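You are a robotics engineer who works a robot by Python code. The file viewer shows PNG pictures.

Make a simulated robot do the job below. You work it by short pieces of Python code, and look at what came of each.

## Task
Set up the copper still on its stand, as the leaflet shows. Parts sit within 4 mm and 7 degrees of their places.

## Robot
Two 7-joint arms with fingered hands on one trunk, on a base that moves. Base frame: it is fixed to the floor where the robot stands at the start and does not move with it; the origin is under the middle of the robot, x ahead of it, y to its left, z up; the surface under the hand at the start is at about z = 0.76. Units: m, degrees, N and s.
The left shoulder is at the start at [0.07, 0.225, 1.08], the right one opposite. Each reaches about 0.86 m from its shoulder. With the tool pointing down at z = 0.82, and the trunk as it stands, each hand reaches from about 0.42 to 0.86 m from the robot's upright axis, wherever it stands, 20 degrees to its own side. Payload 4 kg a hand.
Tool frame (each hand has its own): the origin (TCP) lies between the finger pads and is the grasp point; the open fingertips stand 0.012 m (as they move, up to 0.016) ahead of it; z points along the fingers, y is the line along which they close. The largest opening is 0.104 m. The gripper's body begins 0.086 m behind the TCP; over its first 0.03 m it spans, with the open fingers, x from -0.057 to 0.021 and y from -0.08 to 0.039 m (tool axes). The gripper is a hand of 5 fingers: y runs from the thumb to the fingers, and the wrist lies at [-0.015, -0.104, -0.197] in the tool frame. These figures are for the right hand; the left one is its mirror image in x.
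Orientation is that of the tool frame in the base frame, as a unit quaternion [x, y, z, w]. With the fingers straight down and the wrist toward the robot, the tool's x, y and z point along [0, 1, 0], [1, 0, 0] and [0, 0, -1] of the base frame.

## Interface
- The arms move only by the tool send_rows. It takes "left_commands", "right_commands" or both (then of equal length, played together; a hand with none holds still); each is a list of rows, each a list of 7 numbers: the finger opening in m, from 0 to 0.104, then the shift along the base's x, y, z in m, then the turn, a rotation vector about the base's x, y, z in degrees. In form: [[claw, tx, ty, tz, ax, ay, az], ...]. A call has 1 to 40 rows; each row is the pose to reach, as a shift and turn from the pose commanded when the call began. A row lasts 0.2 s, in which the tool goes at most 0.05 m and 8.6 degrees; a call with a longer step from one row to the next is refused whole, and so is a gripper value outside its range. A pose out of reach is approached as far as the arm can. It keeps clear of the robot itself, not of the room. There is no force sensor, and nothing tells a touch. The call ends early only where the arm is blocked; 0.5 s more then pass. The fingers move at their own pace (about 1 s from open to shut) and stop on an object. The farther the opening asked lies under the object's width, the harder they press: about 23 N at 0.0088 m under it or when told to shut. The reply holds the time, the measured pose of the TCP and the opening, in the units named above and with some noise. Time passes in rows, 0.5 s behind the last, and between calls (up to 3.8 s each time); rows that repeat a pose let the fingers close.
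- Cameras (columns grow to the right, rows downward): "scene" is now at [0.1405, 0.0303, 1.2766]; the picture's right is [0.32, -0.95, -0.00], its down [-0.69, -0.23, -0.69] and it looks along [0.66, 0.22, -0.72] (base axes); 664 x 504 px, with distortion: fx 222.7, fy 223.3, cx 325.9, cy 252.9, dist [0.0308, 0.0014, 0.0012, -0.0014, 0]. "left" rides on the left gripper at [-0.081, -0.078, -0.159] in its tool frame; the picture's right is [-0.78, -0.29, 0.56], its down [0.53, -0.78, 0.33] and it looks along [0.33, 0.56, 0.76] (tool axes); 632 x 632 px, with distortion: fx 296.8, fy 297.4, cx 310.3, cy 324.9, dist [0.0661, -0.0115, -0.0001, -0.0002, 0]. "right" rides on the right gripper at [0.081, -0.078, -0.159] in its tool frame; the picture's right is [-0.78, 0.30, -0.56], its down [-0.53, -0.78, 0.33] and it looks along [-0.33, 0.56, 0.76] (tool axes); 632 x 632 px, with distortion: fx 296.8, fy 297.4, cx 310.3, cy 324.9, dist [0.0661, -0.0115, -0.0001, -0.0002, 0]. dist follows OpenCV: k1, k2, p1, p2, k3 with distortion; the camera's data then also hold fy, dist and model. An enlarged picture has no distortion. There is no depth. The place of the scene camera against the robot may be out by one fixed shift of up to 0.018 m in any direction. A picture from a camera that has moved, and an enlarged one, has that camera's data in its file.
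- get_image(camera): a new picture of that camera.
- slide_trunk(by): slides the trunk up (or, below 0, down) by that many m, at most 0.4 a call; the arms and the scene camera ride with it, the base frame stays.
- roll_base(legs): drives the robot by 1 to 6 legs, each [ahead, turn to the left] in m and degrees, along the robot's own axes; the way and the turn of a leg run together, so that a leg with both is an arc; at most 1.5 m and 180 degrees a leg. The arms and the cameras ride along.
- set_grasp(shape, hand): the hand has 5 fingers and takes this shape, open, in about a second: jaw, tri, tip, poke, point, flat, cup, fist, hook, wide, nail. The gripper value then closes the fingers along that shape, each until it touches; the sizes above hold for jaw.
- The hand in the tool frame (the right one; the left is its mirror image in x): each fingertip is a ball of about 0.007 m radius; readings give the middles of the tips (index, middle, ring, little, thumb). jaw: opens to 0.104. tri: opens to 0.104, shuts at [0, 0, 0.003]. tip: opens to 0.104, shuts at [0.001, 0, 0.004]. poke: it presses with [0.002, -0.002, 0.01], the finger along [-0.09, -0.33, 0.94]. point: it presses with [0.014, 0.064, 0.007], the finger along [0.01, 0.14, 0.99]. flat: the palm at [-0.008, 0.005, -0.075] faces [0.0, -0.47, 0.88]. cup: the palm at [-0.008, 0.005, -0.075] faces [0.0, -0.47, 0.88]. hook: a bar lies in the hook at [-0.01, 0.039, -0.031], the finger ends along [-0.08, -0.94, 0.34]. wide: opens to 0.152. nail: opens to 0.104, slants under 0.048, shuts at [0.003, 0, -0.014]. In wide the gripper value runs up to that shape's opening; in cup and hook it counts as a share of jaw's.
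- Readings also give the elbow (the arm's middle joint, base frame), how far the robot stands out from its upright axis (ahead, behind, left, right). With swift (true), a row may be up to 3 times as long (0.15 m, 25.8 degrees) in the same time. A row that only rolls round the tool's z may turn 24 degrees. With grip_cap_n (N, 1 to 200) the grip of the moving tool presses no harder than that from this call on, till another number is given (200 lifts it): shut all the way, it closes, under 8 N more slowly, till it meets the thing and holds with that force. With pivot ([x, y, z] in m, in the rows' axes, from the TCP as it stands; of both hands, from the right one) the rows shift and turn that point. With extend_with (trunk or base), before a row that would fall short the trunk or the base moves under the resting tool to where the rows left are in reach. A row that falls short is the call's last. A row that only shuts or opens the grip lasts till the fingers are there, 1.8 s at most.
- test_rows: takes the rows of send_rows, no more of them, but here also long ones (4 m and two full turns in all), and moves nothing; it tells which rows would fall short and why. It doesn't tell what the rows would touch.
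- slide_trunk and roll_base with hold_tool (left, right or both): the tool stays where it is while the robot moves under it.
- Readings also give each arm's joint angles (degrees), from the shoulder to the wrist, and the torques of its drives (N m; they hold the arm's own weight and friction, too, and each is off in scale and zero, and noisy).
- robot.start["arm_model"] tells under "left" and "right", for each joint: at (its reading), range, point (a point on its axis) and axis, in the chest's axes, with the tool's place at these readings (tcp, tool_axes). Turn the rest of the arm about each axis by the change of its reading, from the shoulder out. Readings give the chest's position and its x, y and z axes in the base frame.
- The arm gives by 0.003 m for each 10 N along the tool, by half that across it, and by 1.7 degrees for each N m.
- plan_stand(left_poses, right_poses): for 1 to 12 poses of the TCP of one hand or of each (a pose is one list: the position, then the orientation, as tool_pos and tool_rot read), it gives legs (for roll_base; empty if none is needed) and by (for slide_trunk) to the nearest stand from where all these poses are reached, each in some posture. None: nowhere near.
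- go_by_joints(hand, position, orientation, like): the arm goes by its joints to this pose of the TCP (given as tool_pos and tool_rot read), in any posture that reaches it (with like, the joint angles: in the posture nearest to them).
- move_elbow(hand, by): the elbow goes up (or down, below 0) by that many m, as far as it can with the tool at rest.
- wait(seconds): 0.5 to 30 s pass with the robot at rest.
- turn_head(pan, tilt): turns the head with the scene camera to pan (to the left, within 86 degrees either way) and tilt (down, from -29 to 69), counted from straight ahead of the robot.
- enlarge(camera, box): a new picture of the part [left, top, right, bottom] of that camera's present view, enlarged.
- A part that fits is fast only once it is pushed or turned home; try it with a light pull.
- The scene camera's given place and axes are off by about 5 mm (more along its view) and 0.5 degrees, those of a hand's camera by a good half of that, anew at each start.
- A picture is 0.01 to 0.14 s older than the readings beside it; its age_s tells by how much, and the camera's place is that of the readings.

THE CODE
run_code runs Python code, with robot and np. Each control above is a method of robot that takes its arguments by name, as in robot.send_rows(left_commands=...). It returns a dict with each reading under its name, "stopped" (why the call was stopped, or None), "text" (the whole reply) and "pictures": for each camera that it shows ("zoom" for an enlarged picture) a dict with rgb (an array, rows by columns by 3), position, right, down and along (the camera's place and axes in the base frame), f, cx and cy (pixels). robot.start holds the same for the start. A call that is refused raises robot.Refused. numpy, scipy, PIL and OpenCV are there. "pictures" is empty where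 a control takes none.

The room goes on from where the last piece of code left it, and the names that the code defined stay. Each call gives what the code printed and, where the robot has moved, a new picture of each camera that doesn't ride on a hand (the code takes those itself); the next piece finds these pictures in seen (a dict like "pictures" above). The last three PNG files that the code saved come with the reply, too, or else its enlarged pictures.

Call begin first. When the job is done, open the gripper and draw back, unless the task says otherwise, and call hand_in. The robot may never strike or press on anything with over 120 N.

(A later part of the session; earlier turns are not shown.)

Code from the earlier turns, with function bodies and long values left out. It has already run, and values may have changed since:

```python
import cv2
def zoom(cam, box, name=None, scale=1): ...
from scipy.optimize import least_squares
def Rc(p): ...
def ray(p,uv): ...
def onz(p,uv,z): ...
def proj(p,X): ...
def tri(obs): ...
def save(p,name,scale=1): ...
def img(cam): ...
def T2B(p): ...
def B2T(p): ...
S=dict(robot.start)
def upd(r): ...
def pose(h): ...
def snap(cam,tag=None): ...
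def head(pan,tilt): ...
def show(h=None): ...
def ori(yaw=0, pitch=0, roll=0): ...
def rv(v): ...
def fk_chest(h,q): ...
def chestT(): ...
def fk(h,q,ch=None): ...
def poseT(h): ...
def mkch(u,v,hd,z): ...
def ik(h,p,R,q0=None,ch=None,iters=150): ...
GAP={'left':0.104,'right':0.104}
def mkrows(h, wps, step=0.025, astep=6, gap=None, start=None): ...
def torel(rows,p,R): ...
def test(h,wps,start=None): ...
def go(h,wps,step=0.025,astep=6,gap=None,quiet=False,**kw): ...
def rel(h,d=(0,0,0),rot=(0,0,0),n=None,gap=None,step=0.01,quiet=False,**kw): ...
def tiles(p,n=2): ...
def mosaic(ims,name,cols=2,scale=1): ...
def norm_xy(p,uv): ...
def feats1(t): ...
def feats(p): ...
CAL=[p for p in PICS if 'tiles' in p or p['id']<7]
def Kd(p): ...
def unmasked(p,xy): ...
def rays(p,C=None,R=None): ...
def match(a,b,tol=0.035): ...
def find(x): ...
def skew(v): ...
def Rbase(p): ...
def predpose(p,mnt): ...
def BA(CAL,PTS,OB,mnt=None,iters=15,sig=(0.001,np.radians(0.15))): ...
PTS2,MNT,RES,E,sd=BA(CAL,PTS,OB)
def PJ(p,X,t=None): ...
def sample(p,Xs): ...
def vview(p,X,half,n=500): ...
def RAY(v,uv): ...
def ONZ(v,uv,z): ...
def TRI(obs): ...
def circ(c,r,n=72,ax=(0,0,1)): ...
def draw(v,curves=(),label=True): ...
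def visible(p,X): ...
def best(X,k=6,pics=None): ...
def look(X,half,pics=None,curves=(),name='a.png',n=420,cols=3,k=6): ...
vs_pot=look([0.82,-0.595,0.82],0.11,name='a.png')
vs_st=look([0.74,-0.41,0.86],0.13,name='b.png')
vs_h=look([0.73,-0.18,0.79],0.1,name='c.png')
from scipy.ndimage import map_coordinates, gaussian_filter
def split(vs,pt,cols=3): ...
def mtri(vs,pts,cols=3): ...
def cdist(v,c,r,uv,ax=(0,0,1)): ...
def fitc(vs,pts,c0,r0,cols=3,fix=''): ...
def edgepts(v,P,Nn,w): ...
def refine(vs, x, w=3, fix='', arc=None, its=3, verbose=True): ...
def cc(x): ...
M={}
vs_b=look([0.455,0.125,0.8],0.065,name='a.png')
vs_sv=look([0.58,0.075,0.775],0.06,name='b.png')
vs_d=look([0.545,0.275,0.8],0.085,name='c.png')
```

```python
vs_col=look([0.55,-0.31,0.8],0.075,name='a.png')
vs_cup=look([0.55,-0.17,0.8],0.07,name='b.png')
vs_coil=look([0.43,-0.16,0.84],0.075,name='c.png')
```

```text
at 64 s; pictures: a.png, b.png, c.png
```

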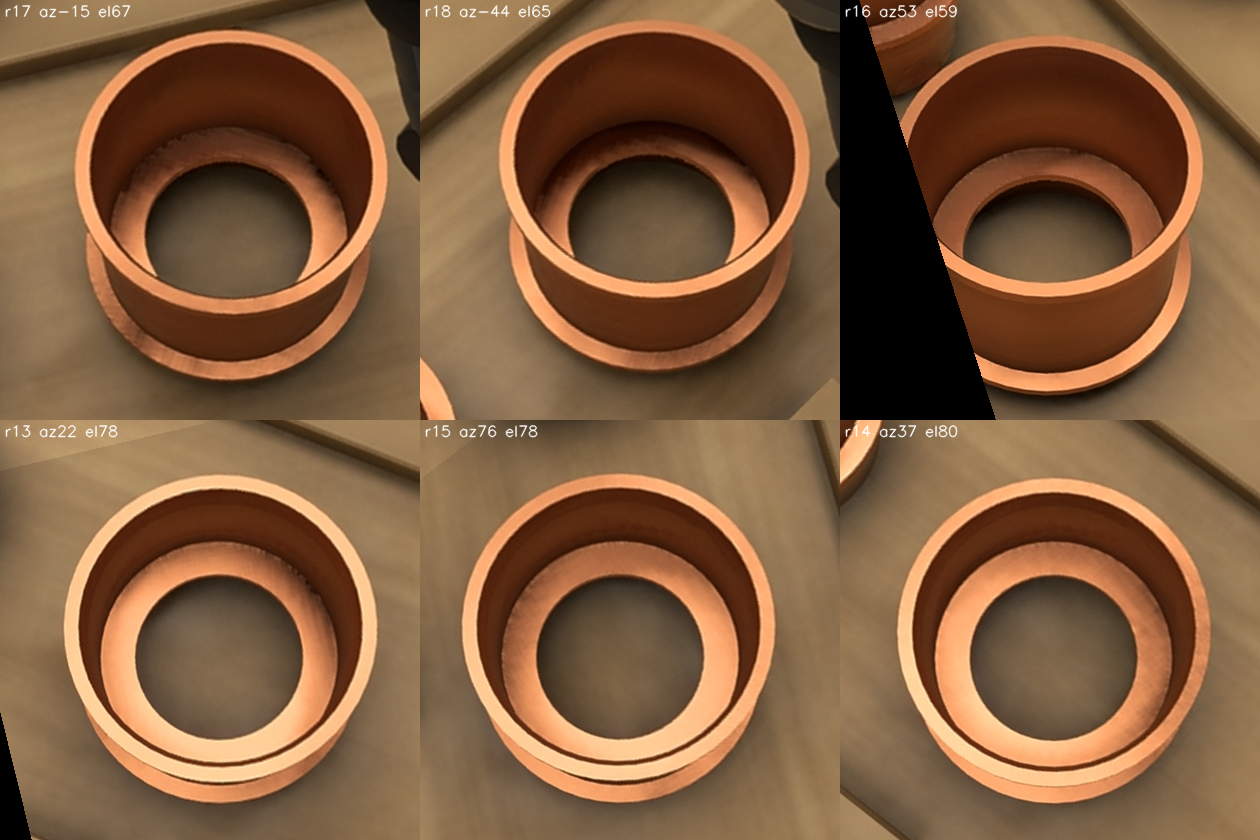

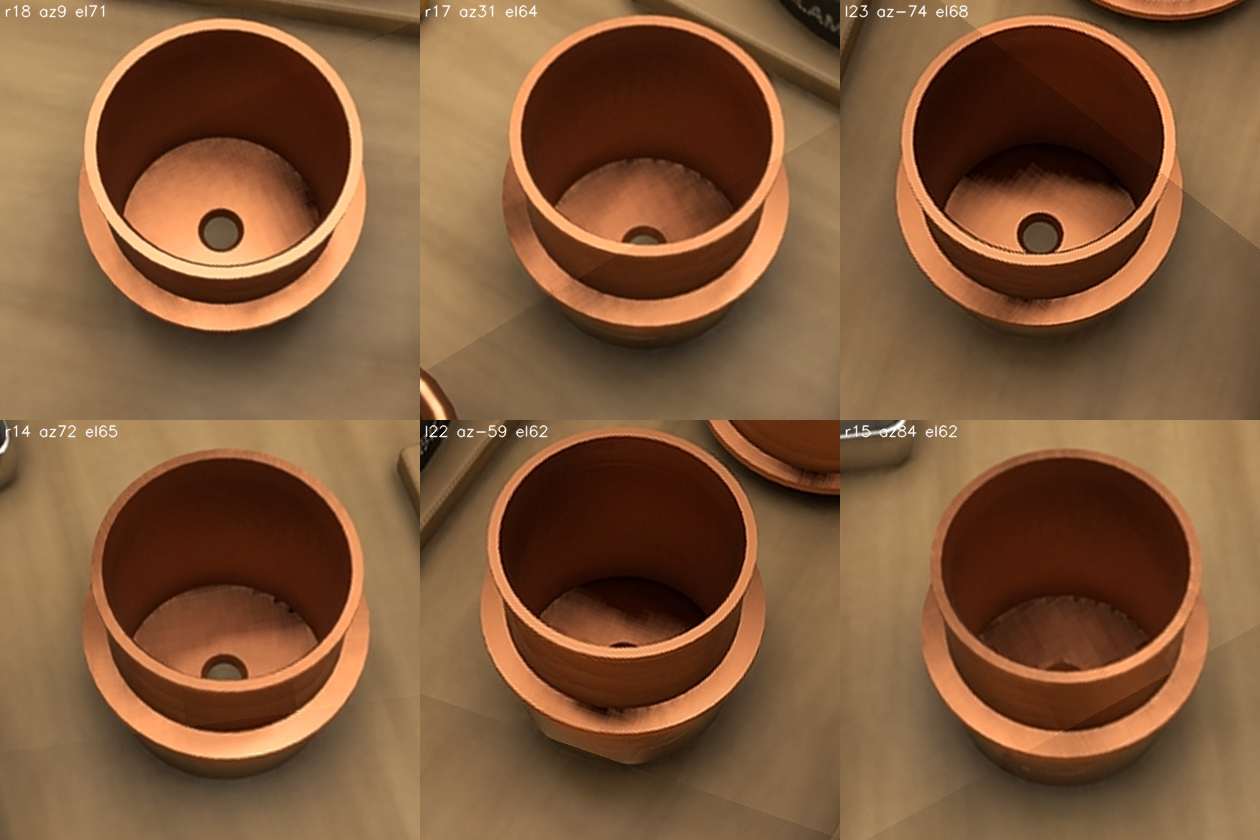

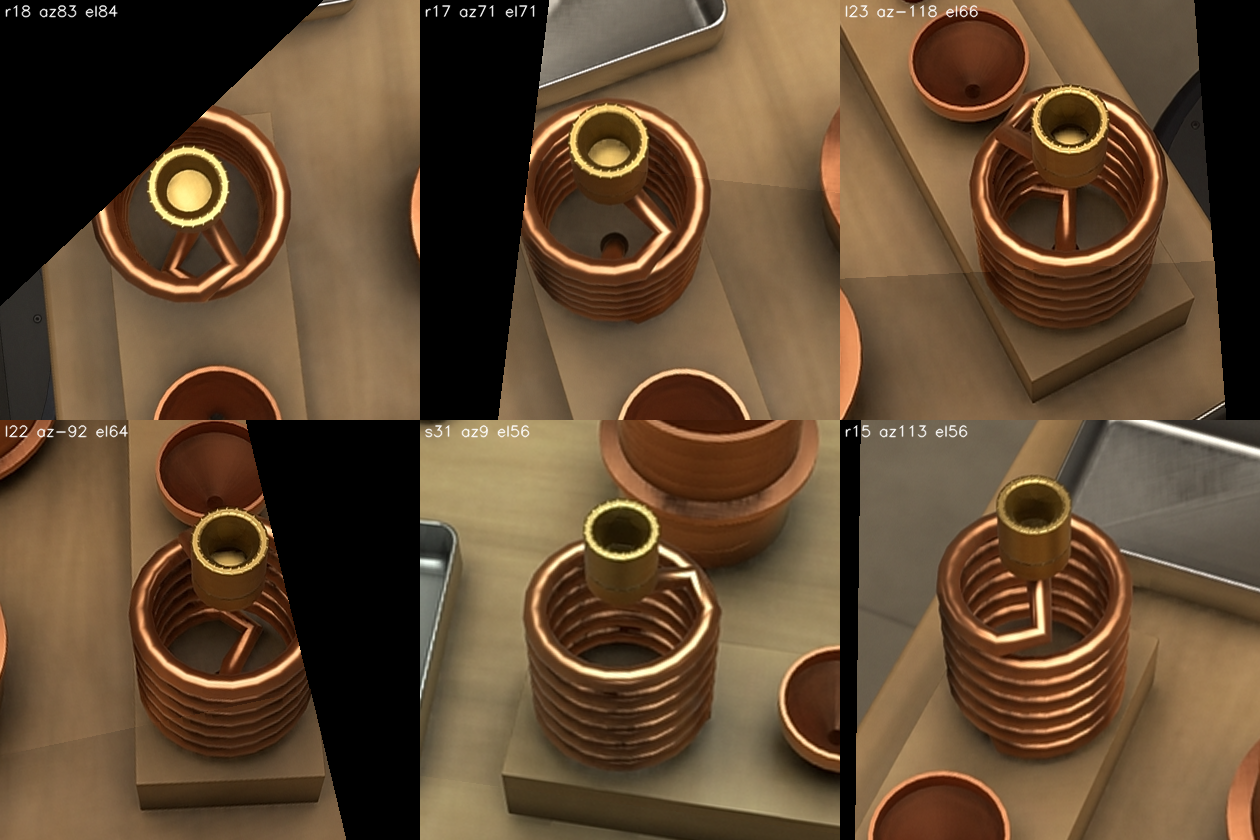

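```python
def FIT(name,vs,pts,c0,r0,w=2,arc=None,fix='',sub=None):
    print(name); M[name]=refine(sub or vs,fitc(vs,pts,c0,r0,fix=fix),w=w,arc=arc,fix=fix); return M[name]
FIT('bot_top',vs_b,[(186,203),(280,203),(233,158),(233,248),(606,168),(699,168),(652,123),(1026,162),(1119,162),(175,529),(263,529),(219,499),(607,586),(699,586),(1031,533),(1117,533),(1073,506)],[0.455,0.12,0.84],0.013)
FIT('bot_in',vs_b,[(196,203),(271,203),(233,168),(233,239),(616,168),(689,168),(652,133),(1036,162),(1109,162),(185,529),(254,529),(219,506),(617,586),(689,586),(1040,533),(1108,533),(1073,513)],[0.455,0.12,0.84],0.011)
cb=M['bot_top'][:2]
print('bottom',fitc(vs_b,[(219,751),(160,732),(280,730),(1073,767),(1012,748),(1135,747),(652,293),(1073,297),(652,726)],[*cb,0.76],0.025,fix='uv'))
FIT('sieve',vs_sv,[(68,172),(349,172),(208,33),(482,192),(761,192),(621,71),(952,205),(1233,205),(1093,69),(66,610),(345,610),(205,485),(513,608),(793,608),(937,610),(1218,610)],[0.585,0.075,0.765],0.04,arc='far')
M['sieve_top']=mtri(vs_sv,[(208,153),(620,137),(1094,174),(205,557),(655,571),(1079,572)])
FIT('dome_top',vs_d,[(215,125),(281,125),(248,95),(629,163),(696,163),(662,131),(1055,87),(1117,87),(1086,68),(206,510),(267,510),(237,493)],[0.545,0.275,0.86],0.012,arc='far')
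FIT('col_out',vs_col,[(75,170),(388,170),(232,29),(499,158),(810,158),(655,19),(1203,163),(1048,36),(64,627),(378,627),(221,474),(462,627),(775,627),(897,630),(1211,630)],[0.55,-0.315,0.84],0.05,arc='far')
FIT('col_in',vs_col,[(90,170),(372,170),(232,43),(232,298),(513,158),(795,158),(655,33),(655,282),(1188,163),(1048,49),(1048,282),(79,627),(363,627),(221,489),(477,627),(761,627),(912,630),(1196,630)],[0.55,-0.315,0.84],0.046)
FIT('col_fl',vs_col,[(87,262),(369,262),(228,379),(510,245),(791,245),(651,370),(1191,270),(1048,392),(220,803),(620,803),(1052,802)],[0.55,-0.315,0.78],0.054,arc='near')
FIT('col_ledge',vs_col,[(146,235),(311,235),(228,161),(568,225),(734,225),(651,155),(136,657),(303,657),(219,575),(219,740),(537,657),(704,657),(620,740)],[0.55,-0.315,0.78],0.03)
FIT('cup_out',vs_cup,[(85,148),(364,148),(224,17),(509,133),(785,133),(647,14),(902,138),(1177,138),(1040,15),(91,568),(363,568),(227,449),(488,540),(758,540),(930,562),(1201,562)],[0.55,-0.17,0.84],0.04,arc='far')
FIT('cup_in',vs_cup,[(97,148),(351,148),(224,29),(224,266),(521,133),(772,133),(647,25),(647,244),(914,138),(1164,138),(1040,27),(1040,253),(103,568),(351,568),(227,679),(500,540),(746,540),(941,562),(1189,562)],[0.55,-0.17,0.84],0.038)
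FIT('cup_fl',vs_cup,[(79,195),(366,195),(222,331),(503,195),(790,195),(646,323),(896,192),(1183,192),(1040,324),(82,628),(370,628),(226,758),(480,605),(766,605),(623,733),(921,628),(1209,628),(1065,755)],[0.55,-0.17,0.80],0.048,arc='near')
FIT('cup_hole',vs_cup,[(198,230),(244,230),(221,208),(221,252),(1017,234),(1063,234),(1040,212),(225,653),(645,226)],[0.55,-0.17,0.765],0.008,sub=vs_cup[:3:2])
FIT('coil_top',vs_coil,[(148,186),(229,186),(189,146),(189,227),(569,141),(649,141),(609,103),(1031,120),(1109,120),(1070,86),(192,541),(268,541),(583,530),(660,530),(621,499),(997,504),(1071,504),(1034,475)],[0.43,-0.16,0.88],0.012,arc='far')
vs_f=look([0.43,-0.245,0.81],0.05,name='a.png')
vs_t=look([0.43,-0.295,0.825],0.055,name='b.png')
vs_g=look([0.62,-0.62,0.763],0.075,name='c.png')
```

```text
bot_top
fit [0.4619 0.129  0.8356 0.0132] maxres 2.9
ref [0.4619 0.129  0.8356 0.0134] inl 0.77
bot_in
fit [0.462  0.129  0.835  0.0104] maxres 2.5
ref [0.4619 0.1289 0.8356 0.0107] inl 0.86
fit [0.4619 0.129  0.7638 0.0259] maxres 2.4
bottom [0.4619 0.129  0.7638 0.0259]
sieve
fit [0.5927 0.0711 0.7649 0.0412] maxres 0.9
ref [0.5926 0.0713 0.7648 0.0411] inl 0.52
[0.5926 0.0712 0.7938] 0.7
dome_top
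fit [0.5552 0.2654 0.8608 0.0119] maxres 1.1
ref [0.5551 0.2653 0.8613 0.0115] inl 0.38
col_out
fit [ 0.5448 -0.3159  0.8456  0.05  ] maxres 0.7
ref [ 0.5447 -0.3157  0.8458  0.0497] inl 0.51
col_in
fit [ 0.5449 -0.3158  0.845   0.0451] maxres 1.8
ref [ 0.5446 -0.3157  0.8457  0.0452] inl 0.94
col_fl
fit [ 0.5448 -0.3158  0.7778  0.0529] maxres 1.1
ref [ 0.5447 -0.3157  0.7792  0.0529] inl 0.42
col_ledge
fit [ 0.545  -0.3159  0.7818  0.0308] maxres 1.0
ref [ 0.5451 -0.3154  0.7824  0.031 ] inl 0.68
cup_out
fit [ 0.5544 -0.1735  0.851   0.0409] maxres 1.6
ref [ 0.5545 -0.1732  0.8505  0.0409] inl 0.51
cup_in
fit [ 0.5543 -0.1733  0.8506  0.0373] maxres 2.0
ref [ 0.5544 -0.1733  0.8505  0.0375] inl 0.97
cup_fl
fit [ 0.5546 -0.1734  0.8103  0.0469] maxres 2.2
ref [ 0.5545 -0.1733  0.8094  0.0468] inl 0.52
cup_hole
fit [ 0.5544 -0.1733  0.7648  0.0083] maxres 0.8
ref [ 0.5546 -0.1733  0.7643  0.0083] inl 0.96
coil_top
fit [ 0.424  -0.1584  0.906   0.0118] maxres 1.2
ref [ 0.424  -0.1583  0.9061  0.0114] inl 0.47
at 64 s; pictures: a.png, b.png, c.png
```

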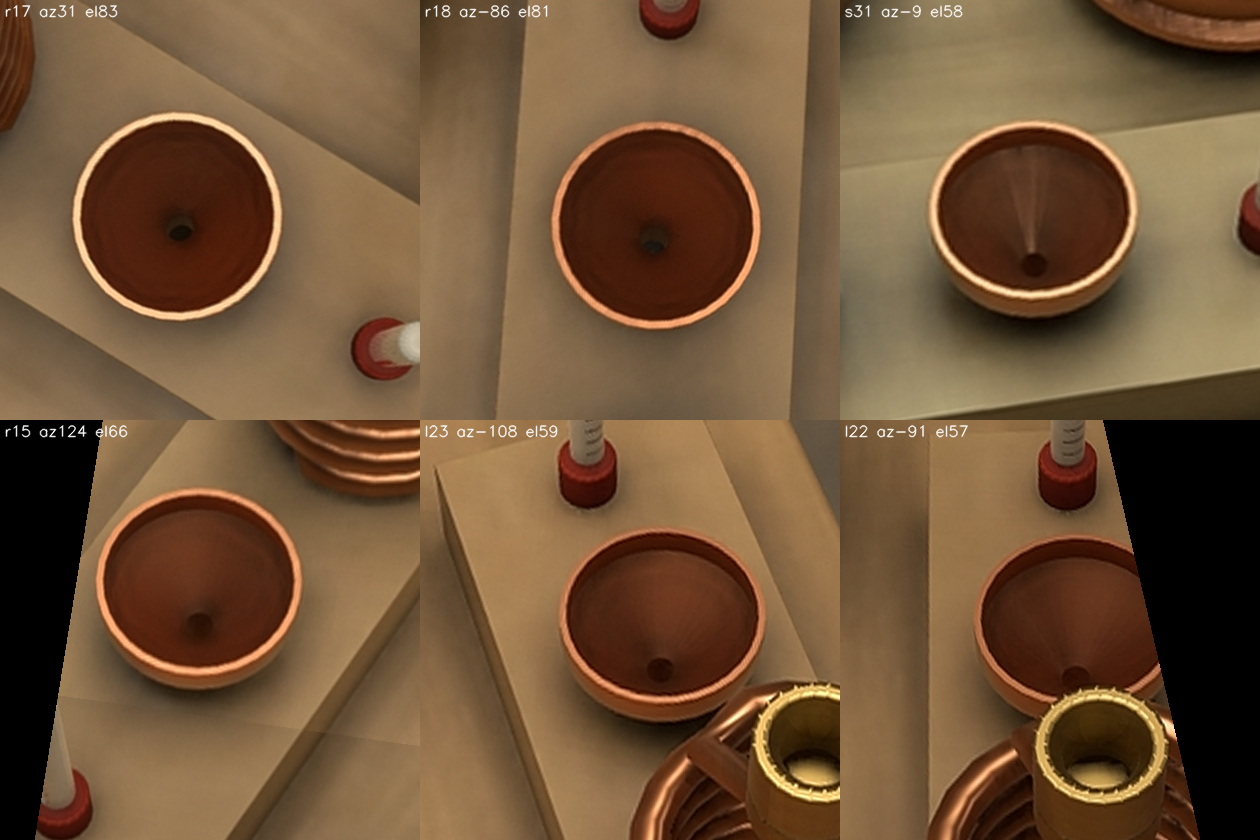

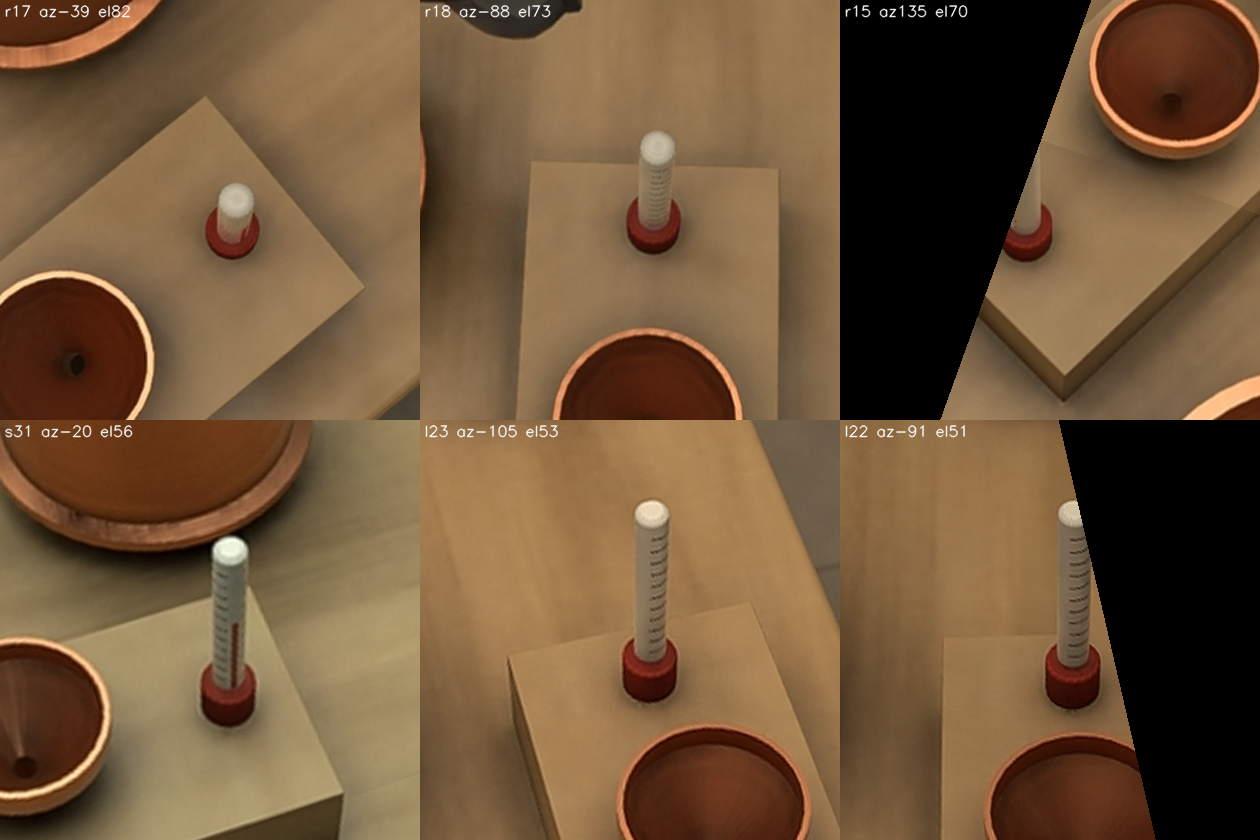

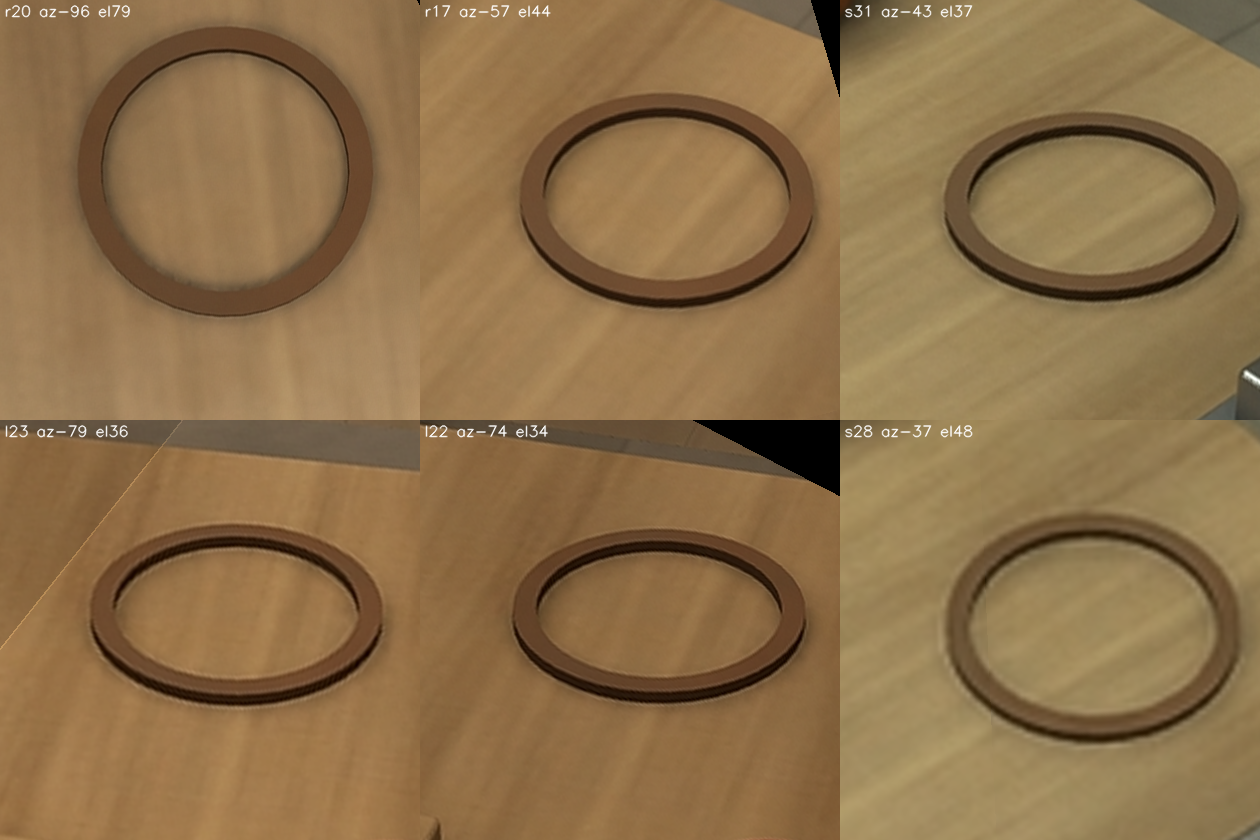

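```python
FIT('fun_out',vs_f,[(73,217),(283,217),(178,112),(178,321),(552,225),(762,225),(657,121),(929,210),(1139,210),(1034,120),(96,580),(303,580),(200,488),(560,618),(767,618),(663,529)],[0.43,-0.245,0.82],0.024,arc='far')
FIT('fun_in',vs_f,[(81,217),(275,217),(178,120),(178,313),(560,225),(754,225),(657,129),(657,320),(937,210),(1131,210),(1034,128),(1034,290),(104,580),(295,580),(200,496),(567,618),(759,618),(663,536)],[0.43,-0.245,0.82],0.023)
M['fun_hole']=mtri(vs_f,[(181,227),(654,240),(1034,264),(201,624),(660,670)])
M['th_top']=mtri(vs_t,[(236,199),(657,146),(231,547),(652,511),(1073,511)])
M['blk']=mtri(vs_t,[(205,97),(531,161),(1064,373),(247,593),(508,657),(944,637)])
M['blk2']=mtri(vs_t,[(365,287),(779,169),(343,792),(749,603)])
print(fitc(vs_t,[(206,230),(259,230),(627,221),(680,221),(202,683),(256,683),(622,658),(678,658),(1045,665),(1100,665),(650,680),(1073,686),(228,705)],[0.425,-0.298,0.80],0.007))
FIT('gas_in',vs_g,[(102,170),(349,170),(225,50),(225,291),(543,193),(791,193),(667,108),(667,279),(968,200),(1215,200),(1091,126),(1091,274),(114,608),(359,608),(236,537),(236,679),(538,610),(781,610),(660,677)],[0.62,-0.63,0.765],0.045)
FIT('gas_out',vs_g,[(78,170),(373,170),(225,26),(520,193),(814,193),(667,93),(667,298),(944,200),(1239,200),(1091,112),(1091,291),(90,608),(383,608),(236,524),(236,695)],[0.62,-0.63,0.765],0.053,arc='far')
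print('gasket bottom',fitc(vs_g,[(667,307),(1091,300),(236,705),(660,702)],M['gas_out'][:3],M['gas_out'][3],fix='uvr'))
vs_k=look([0.93,-0.405,0.79],0.06,name='a.png')
vs_p1=look([0.715,0.235,0.85],0.085,name='b.png')
vs_p2=look([0.715,0.025,0.83],0.085,name='c.png')
```

```text
fun_out
fit [ 0.4237 -0.2401  0.8218  0.0242] maxres 2.5
ref [ 0.4237 -0.2401  0.8219  0.0241] inl 0.39
fun_in
fit [ 0.4237 -0.2402  0.8219  0.0222] maxres 3.1
ref [ 0.4238 -0.2401  0.8225  0.0223] inl 0.87
[ 0.4239 -0.2401  0.7956] 1.5
[ 0.4238 -0.298   0.8678] 1.4
[ 0.4589 -0.3175  0.7934] 4.0
[ 0.3881 -0.3175  0.7939] 1.2
fit [ 0.4236 -0.298   0.8063  0.0074] maxres 1.8
[ 0.4236 -0.298   0.8063  0.0074]
gas_in
fit [ 0.6128 -0.6338  0.7655  0.0441] maxres 1.3
ref [ 0.6131 -0.634   0.7653  0.0443] inl 0.85
gas_out
fit [ 0.6128 -0.634   0.7653  0.0528] maxres 0.8
ref [ 0.6131 -0.6341  0.7653  0.0528] inl 0.51
fit [ 0.6131 -0.6341  0.7609  0.0528] maxres 1.0
gasket bottom [ 0.6131 -0.6341  0.7609  0.0528]
at 64 s; pictures: a.png, b.png, c.png
```

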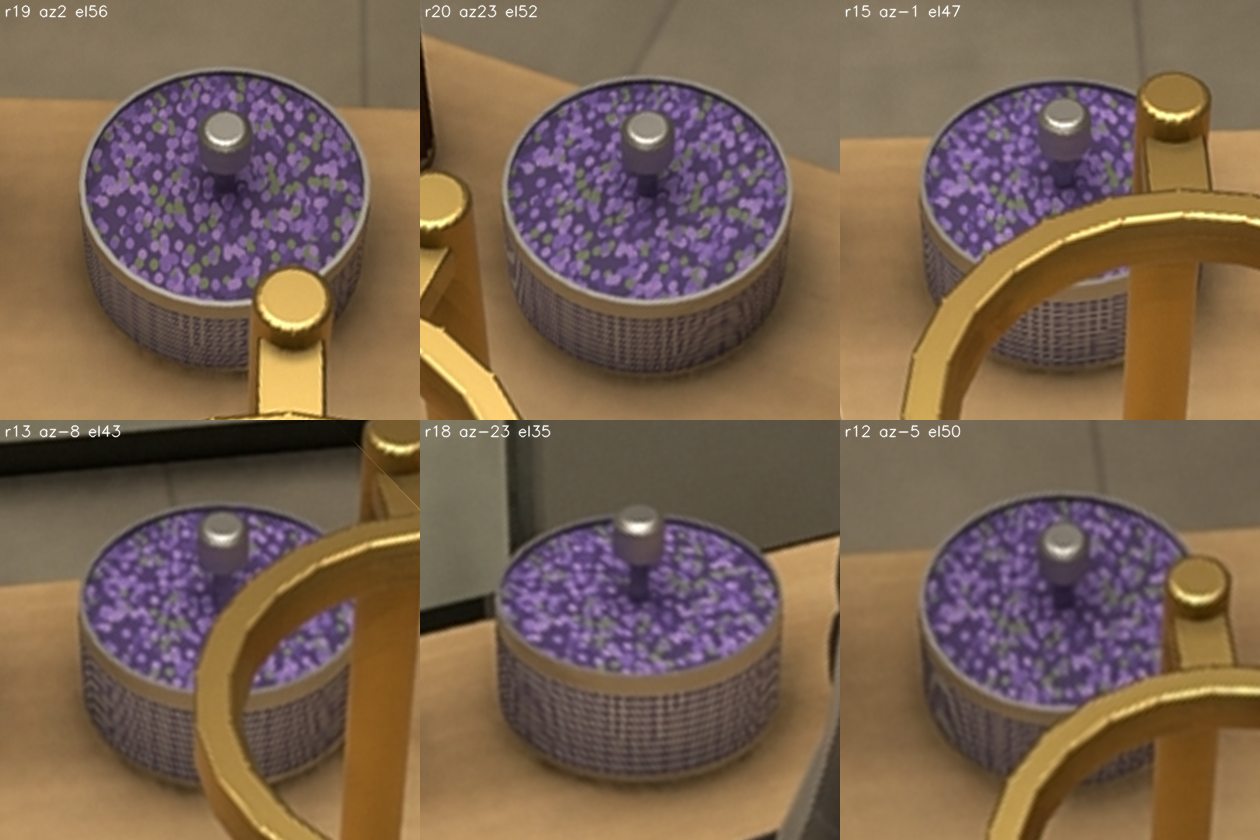

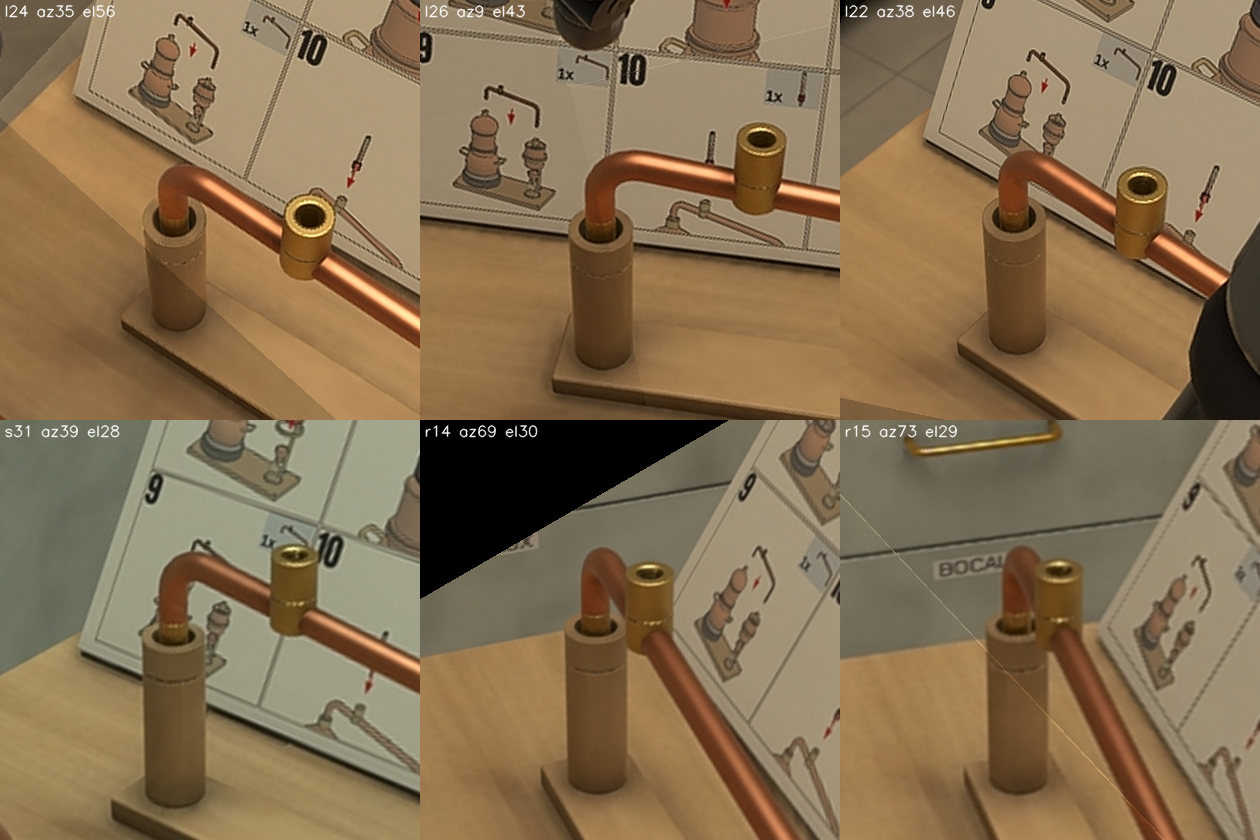

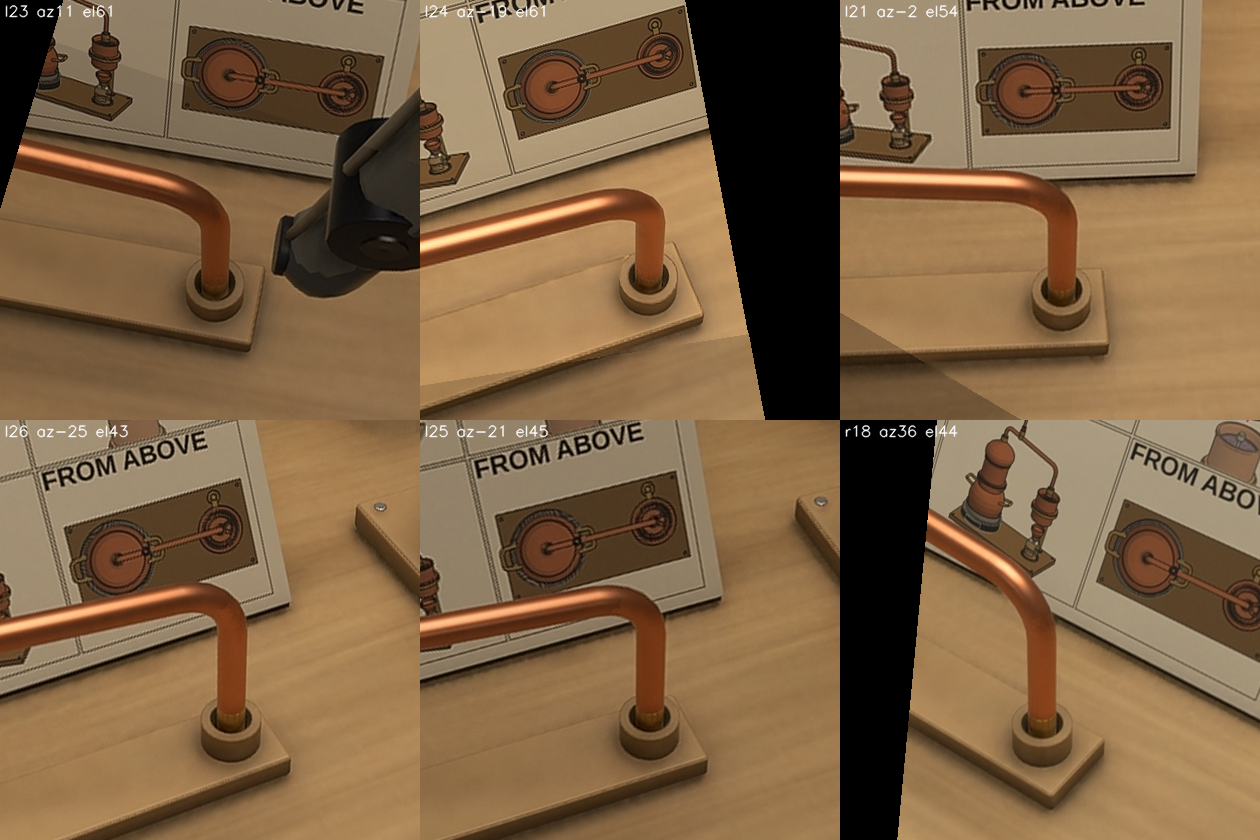

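```python
M['bask_top']=mtri(vs_k,[(226,128),(648,127),(1066,113),(223,525),(639,516),(1064,538)])
FIT('bask',vs_k,[(79,185),(370,185),(225,67),(502,188),(793,188),(648,75),(496,598),(783,598),(920,598),(1065,492),(79,600),(920,187)],[0.935,-0.41,0.8],0.042,arc='far')
M['sock']=mtri(vs_p1,[(310,215),(762,139),(1142,184),(295,553),(651,573),(1060,569)])
FIT('holdL',vs_p1,[(143,222),(205,222),(174,248),(568,232),(634,232),(601,253),(983,218),(1046,218),(1015,240),(142,638),(205,638),(174,654),(565,629),(626,629),(596,644),(986,626),(1017,641)],[0.71,0.25,0.85],0.012,arc='near')
FIT('holdR',vs_p2,[(186,286),(243,286),(215,311),(620,282),(677,282),(649,307),(1032,293),(1091,293),(1061,317),(201,718),(260,718),(231,738),(620,717),(678,717),(649,737),(1013,725),(1072,725),(1043,745)],[0.71,0.025,0.785],0.012,arc='near')
M['hand1a']=mtri(vs_pot,[(84,212),(525,255),(931,205),(97,647),(935,628)])
M['hand1b']=mtri(vs_pot,[(120,273),(581,296),(948,240),(149,688),(965,652)])
M['hand2a']=mtri(vs_pot,[(392,74),(1236,108),(1231,546)][:2])
d=(M['hand1a']+M['hand1b'])/2-M['pot_in'][:3]; print(d,np.degrees(np.arctan2(d[1],d[0])))
import pickle
pickle.dump((M,MNT),open('M.pkl','wb'))
ims=[]
for sh in ['tri','tip','nail','wide']:
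    r=upd(robot.set_grasp(shape=sh,hand='right')); print(sh,S['right_finger_gap'],S['right_fingertips'])
    ims.append(zoom('scene',[500,150,664,280])['rgb'])
mosaic(ims,'a.png')
```

```text
[ 0.9329 -0.4093  0.8258] 1.1
bask
fit [ 0.9327 -0.4093  0.8004  0.0409] maxres 0.8
ref [ 0.9325 -0.4091  0.8014  0.0406] inl 0.34
[0.7041 0.1849 0.9043] 1.0
holdL
fit [0.7038 0.2446 0.8479 0.0127] maxres 1.6
ref [0.704  0.2448 0.8481 0.013 ] inl 0.43
holdR
fit [0.703  0.0205 0.7871 0.0126] maxres 4.1
ref [0.7035 0.0206 0.7859 0.0124] inl 0.52
[ 0.8321 -0.5341  0.8314] 6.6
[ 0.7957 -0.5378  0.8337] 11.2
[ 0.8625 -0.7153  0.834 ] 3.7
[-0.0152  0.0901 -0.0379] 99.59363404879805
tri 0.1022 [[0.0092, 0.0576, 0.003], [-0.0095, 0.0585, 0.0044], [-0.0246, -0.007, -0.0495], [-0.0376, -0.0086, -0.0538], [-0.0004, -0.0586, 0.0025]]
tip 0.1016 [[0.0012, 0.0571, 0.0028], [-0.009, -0.0032, -0.0423], [-0.0251, -0.0062, -0.0552], [-0.036, -0.0078, -0.0613], [-0.0004, -0.0586, 0.0025]]
nail 0.1007 [[0.0003, 0.0557, 0.004], [-0.0086, -0.0049, -0.0472], [-0.0251, -0.0062, -0.0552], [-0.0363, -0.0078, -0.0623], [-0.0003, -0.0593, 0.0026]]
wide 0.1513 [[0.0059, 0.0824, -0.0141], [-0.0111, 0.0813, -0.0121], [-0.0292, 0.0754, -0.0119], [-0.0464, 0.0661, -0.0268], [-0.001, -0.0833, -0.0148]]
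at 68 s; pictures: scene, a.png
```

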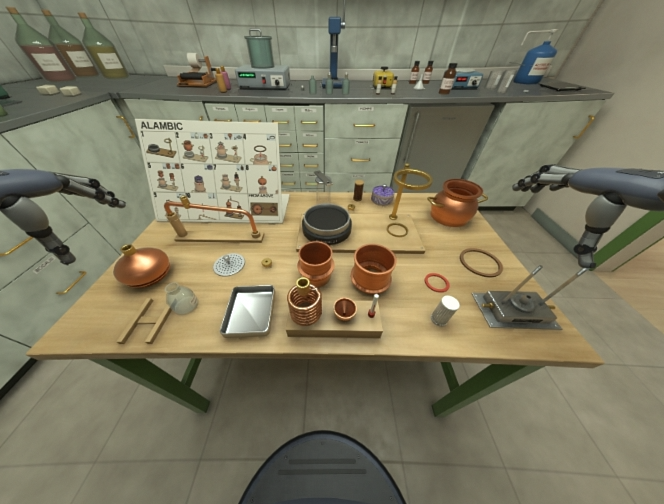

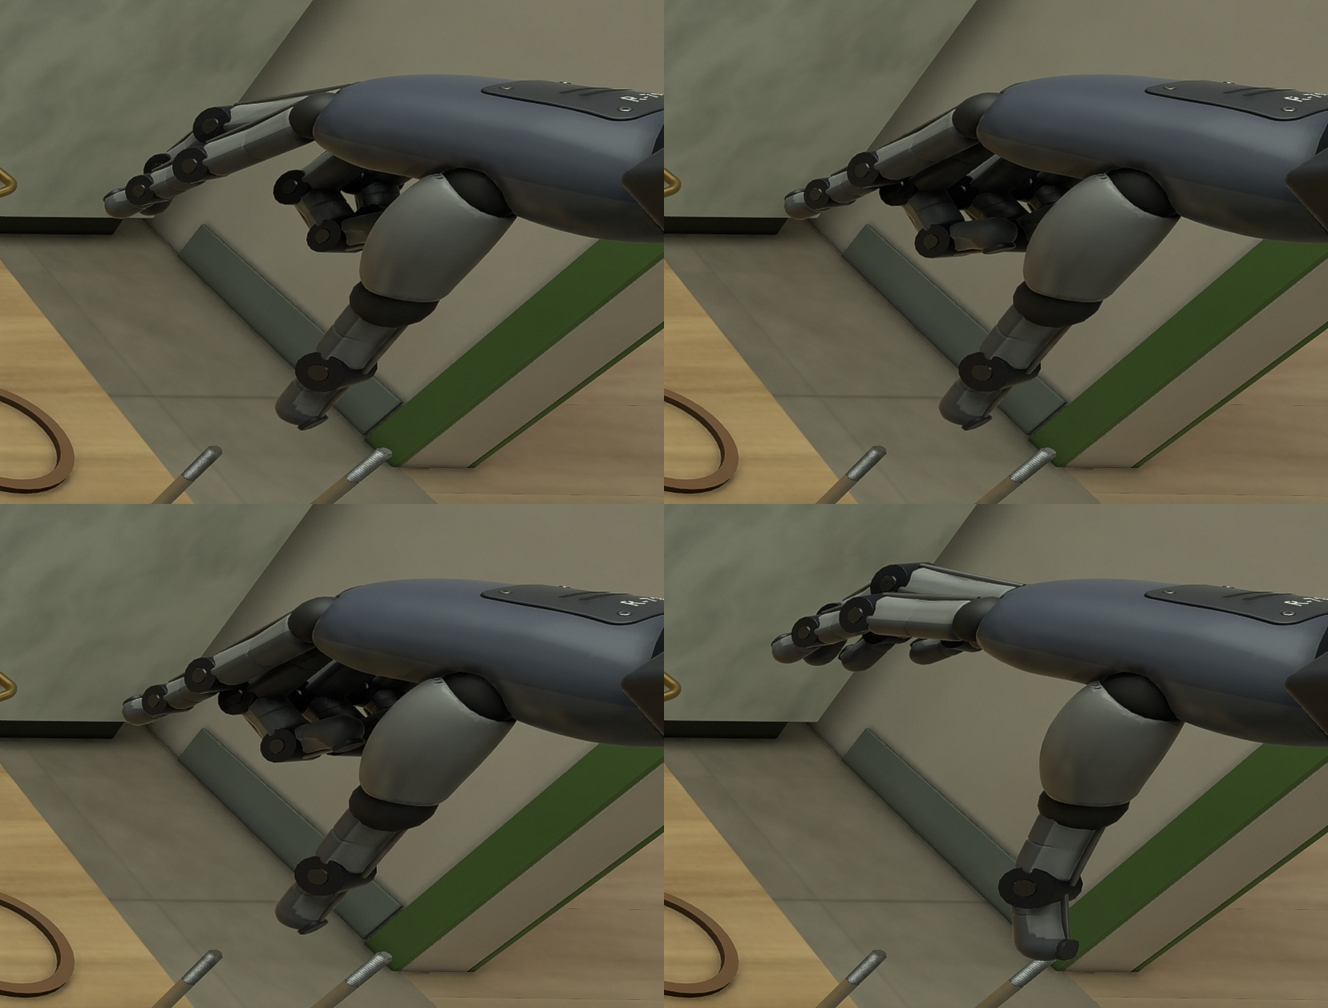

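```python
def grip(h,g,cap=None,n=1,quiet=False):
    kw={} if cap is None else dict(grip_cap_n=cap)
    r=upd(robot.send_rows(**{h+'_commands':[[float(g),0,0,0,0,0,0]]*n},**kw)); GAP[h]=g
    if not quiet: print('gap',S[h+'_finger_gap'],S[h+'_fingertips'])
def shape(h,sh):
    upd(robot.set_grasp(shape=sh,hand=h)); GAP[h]=0.152 if sh=='wide' else 0.104
TIPS={}; ims=[]
for sh,gs in [('wide',[0.135,0.12,0.11,0.1,0.09]),('jaw',[0.08,0.05,0.025,0.012,0.0]),('tri',[0.08,0.05,0.025,0.012,0.0]),('nail',[0.04,0.02,0.01,0.0])]:
    shape('right',sh); print(sh)
    for g in gs:
        print(g,end=' '); grip('right',g); TIPS[sh,g]=np.array(S['right_fingertips'])
        if (sh,g) in [('wide',0.1),('tri',0.05),('tri',0.012),('nail',0.02)]: ims.append(zoom('scene',[500,150,664,280])['rgb'])
shape('right','wide')
mosaic(ims,'a.png')
```

```text
wide
0.135 gap 0.1345 [[0.0061, 0.0748, -0.0064], [-0.0107, 0.0745, -0.0057], [-0.0266, 0.0745, -0.0101], [-0.0439, 0.071, -0.0304], [-0.0003, -0.075, -0.007]]
0.12 gap 0.1219 [[0.0061, 0.0656, -0.0012], [-0.0111, 0.0674, -0.0008], [-0.0267, 0.0682, -0.0057], [-0.0431, 0.0651, -0.0255], [0.0001, -0.067, -0.0026]]
0.11 gap 0.1123 [[0.0058, 0.0603, 0.0017], [-0.0115, 0.0621, 0.0021], [-0.0269, 0.0627, -0.0015], [-0.0433, 0.0597, -0.0209], [0.0006, -0.0592, -0.0005]]
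0.1 gap 0.0982 [[0.0057, 0.056, 0.0039], [-0.01, 0.0569, 0.0052], [-0.0271, 0.0562, -0.0003], [-0.0431, 0.0559, -0.0192], [0.0001, -0.0591, 0.0021]]
0.09 gap 0.0926 [[0.0056, 0.0513, 0.0053], [-0.0106, 0.0506, 0.0035], [-0.0276, 0.0534, 0.0009], [-0.0423, 0.0521, -0.0158], [-0.0001, -0.0476, 0.0048]]
jaw
0.08 gap 0.0789 [[0.0052, 0.0432, 0.0053], [-0.011, 0.0475, 0.0047], [-0.0281, 0.0484, -0.0004], [-0.0427, 0.0487, -0.0149], [-0.0002, -0.0408, 0.0039]]
0.05 gap 0.0486 [[0.0063, 0.0326, 0.0037], [-0.0103, 0.0313, 0.004], [-0.0275, 0.0324, -0.0001], [-0.0428, 0.0352, -0.0116], [-0.0001, -0.0321, 0.0031]]
0.025 gap 0.0231 [[0.0059, 0.0205, 0.0037], [-0.0106, 0.0198, 0.004], [-0.0274, 0.0201, 0.0001], [-0.0435, 0.0232, -0.0125], [0.0001, -0.0207, 0.0029]]
0.012 gap 0.0132 [[0.0054, 0.0086, 0.0016], [-0.0111, 0.011, 0.0027], [-0.0272, 0.0142, -0.0002], [-0.0422, 0.0165, -0.0123], [0.0004, -0.0037, -0.0011]]
0.0 gap 0.0001 [[0.0064, 0.0043, 0.0043], [-0.0109, 0.0044, 0.0031], [-0.0273, 0.0036, 0.0], [-0.0429, 0.0054, -0.0115], [0.0, -0.0048, 0.0033]]
tri
0.08 gap 0.081 [[0.0076, 0.0466, 0.004], [-0.0084, 0.0472, 0.0043], [-0.0246, -0.0064, -0.0562], [-0.0361, -0.0072, -0.0615], [0.0001, -0.0464, 0.0038]]
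0.05 gap 0.0486 [[0.0085, 0.0324, 0.004], [-0.0092, 0.0321, 0.0046], [-0.0243, -0.0075, -0.0554], [-0.037, -0.0086, -0.0624], [0.0005, -0.0319, 0.004]]
0.025 gap 0.0228 [[0.0084, 0.0195, 0.0037], [-0.008, 0.0188, 0.0034], [-0.0243, -0.0075, -0.0554], [-0.0366, -0.0075, -0.0627], [-0.0007, -0.0201, 0.003]]
0.012 gap 0.0117 [[0.009, 0.013, 0.0043], [-0.0093, 0.0127, 0.0044], [-0.0243, -0.0075, -0.0554], [-0.0366, -0.0075, -0.0627], [0.0005, -0.0117, 0.0033]]
0.0 gap 0.0 [[0.0092, 0.0021, 0.0042], [-0.0091, 0.0037, 0.0036], [-0.0253, -0.0067, -0.0561], [-0.0366, -0.0075, -0.0627], [0.0003, -0.0057, 0.0029]]
nail
0.04 gap 0.0382 [[0.0006, 0.0259, -0.0142], [-0.0094, -0.0042, -0.047], [-0.0252, -0.0073, -0.055], [-0.0366, -0.0075, -0.0627], [0.001, -0.027, -0.0148]]
0.02 gap 0.0189 [[0.0036, 0.0178, -0.0135], [-0.0094, -0.0042, -0.047], [-0.0252, -0.0073, -0.055], [-0.0364, -0.0089, -0.0623], [0.0026, -0.0169, -0.0151]]
0.01 gap 0.0089 [[0.0024, 0.0112, -0.0138], [-0.0087, -0.0043, -0.0482], [-0.0253, -0.0072, -0.0556], [-0.0374, -0.0077, -0.0614], [0.004, -0.0127, -0.0168]]
0.0 gap 0.0001 [[0.0041, 0.0038, -0.0139], [-0.0072, -0.0034, -0.0489], [-0.0248, -0.0066, -0.0577], [-0.0364, -0.0078, -0.0628], [0.0025, -0.0063, -0.0159]]
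at 97 s; pictures: scene, a.png
```

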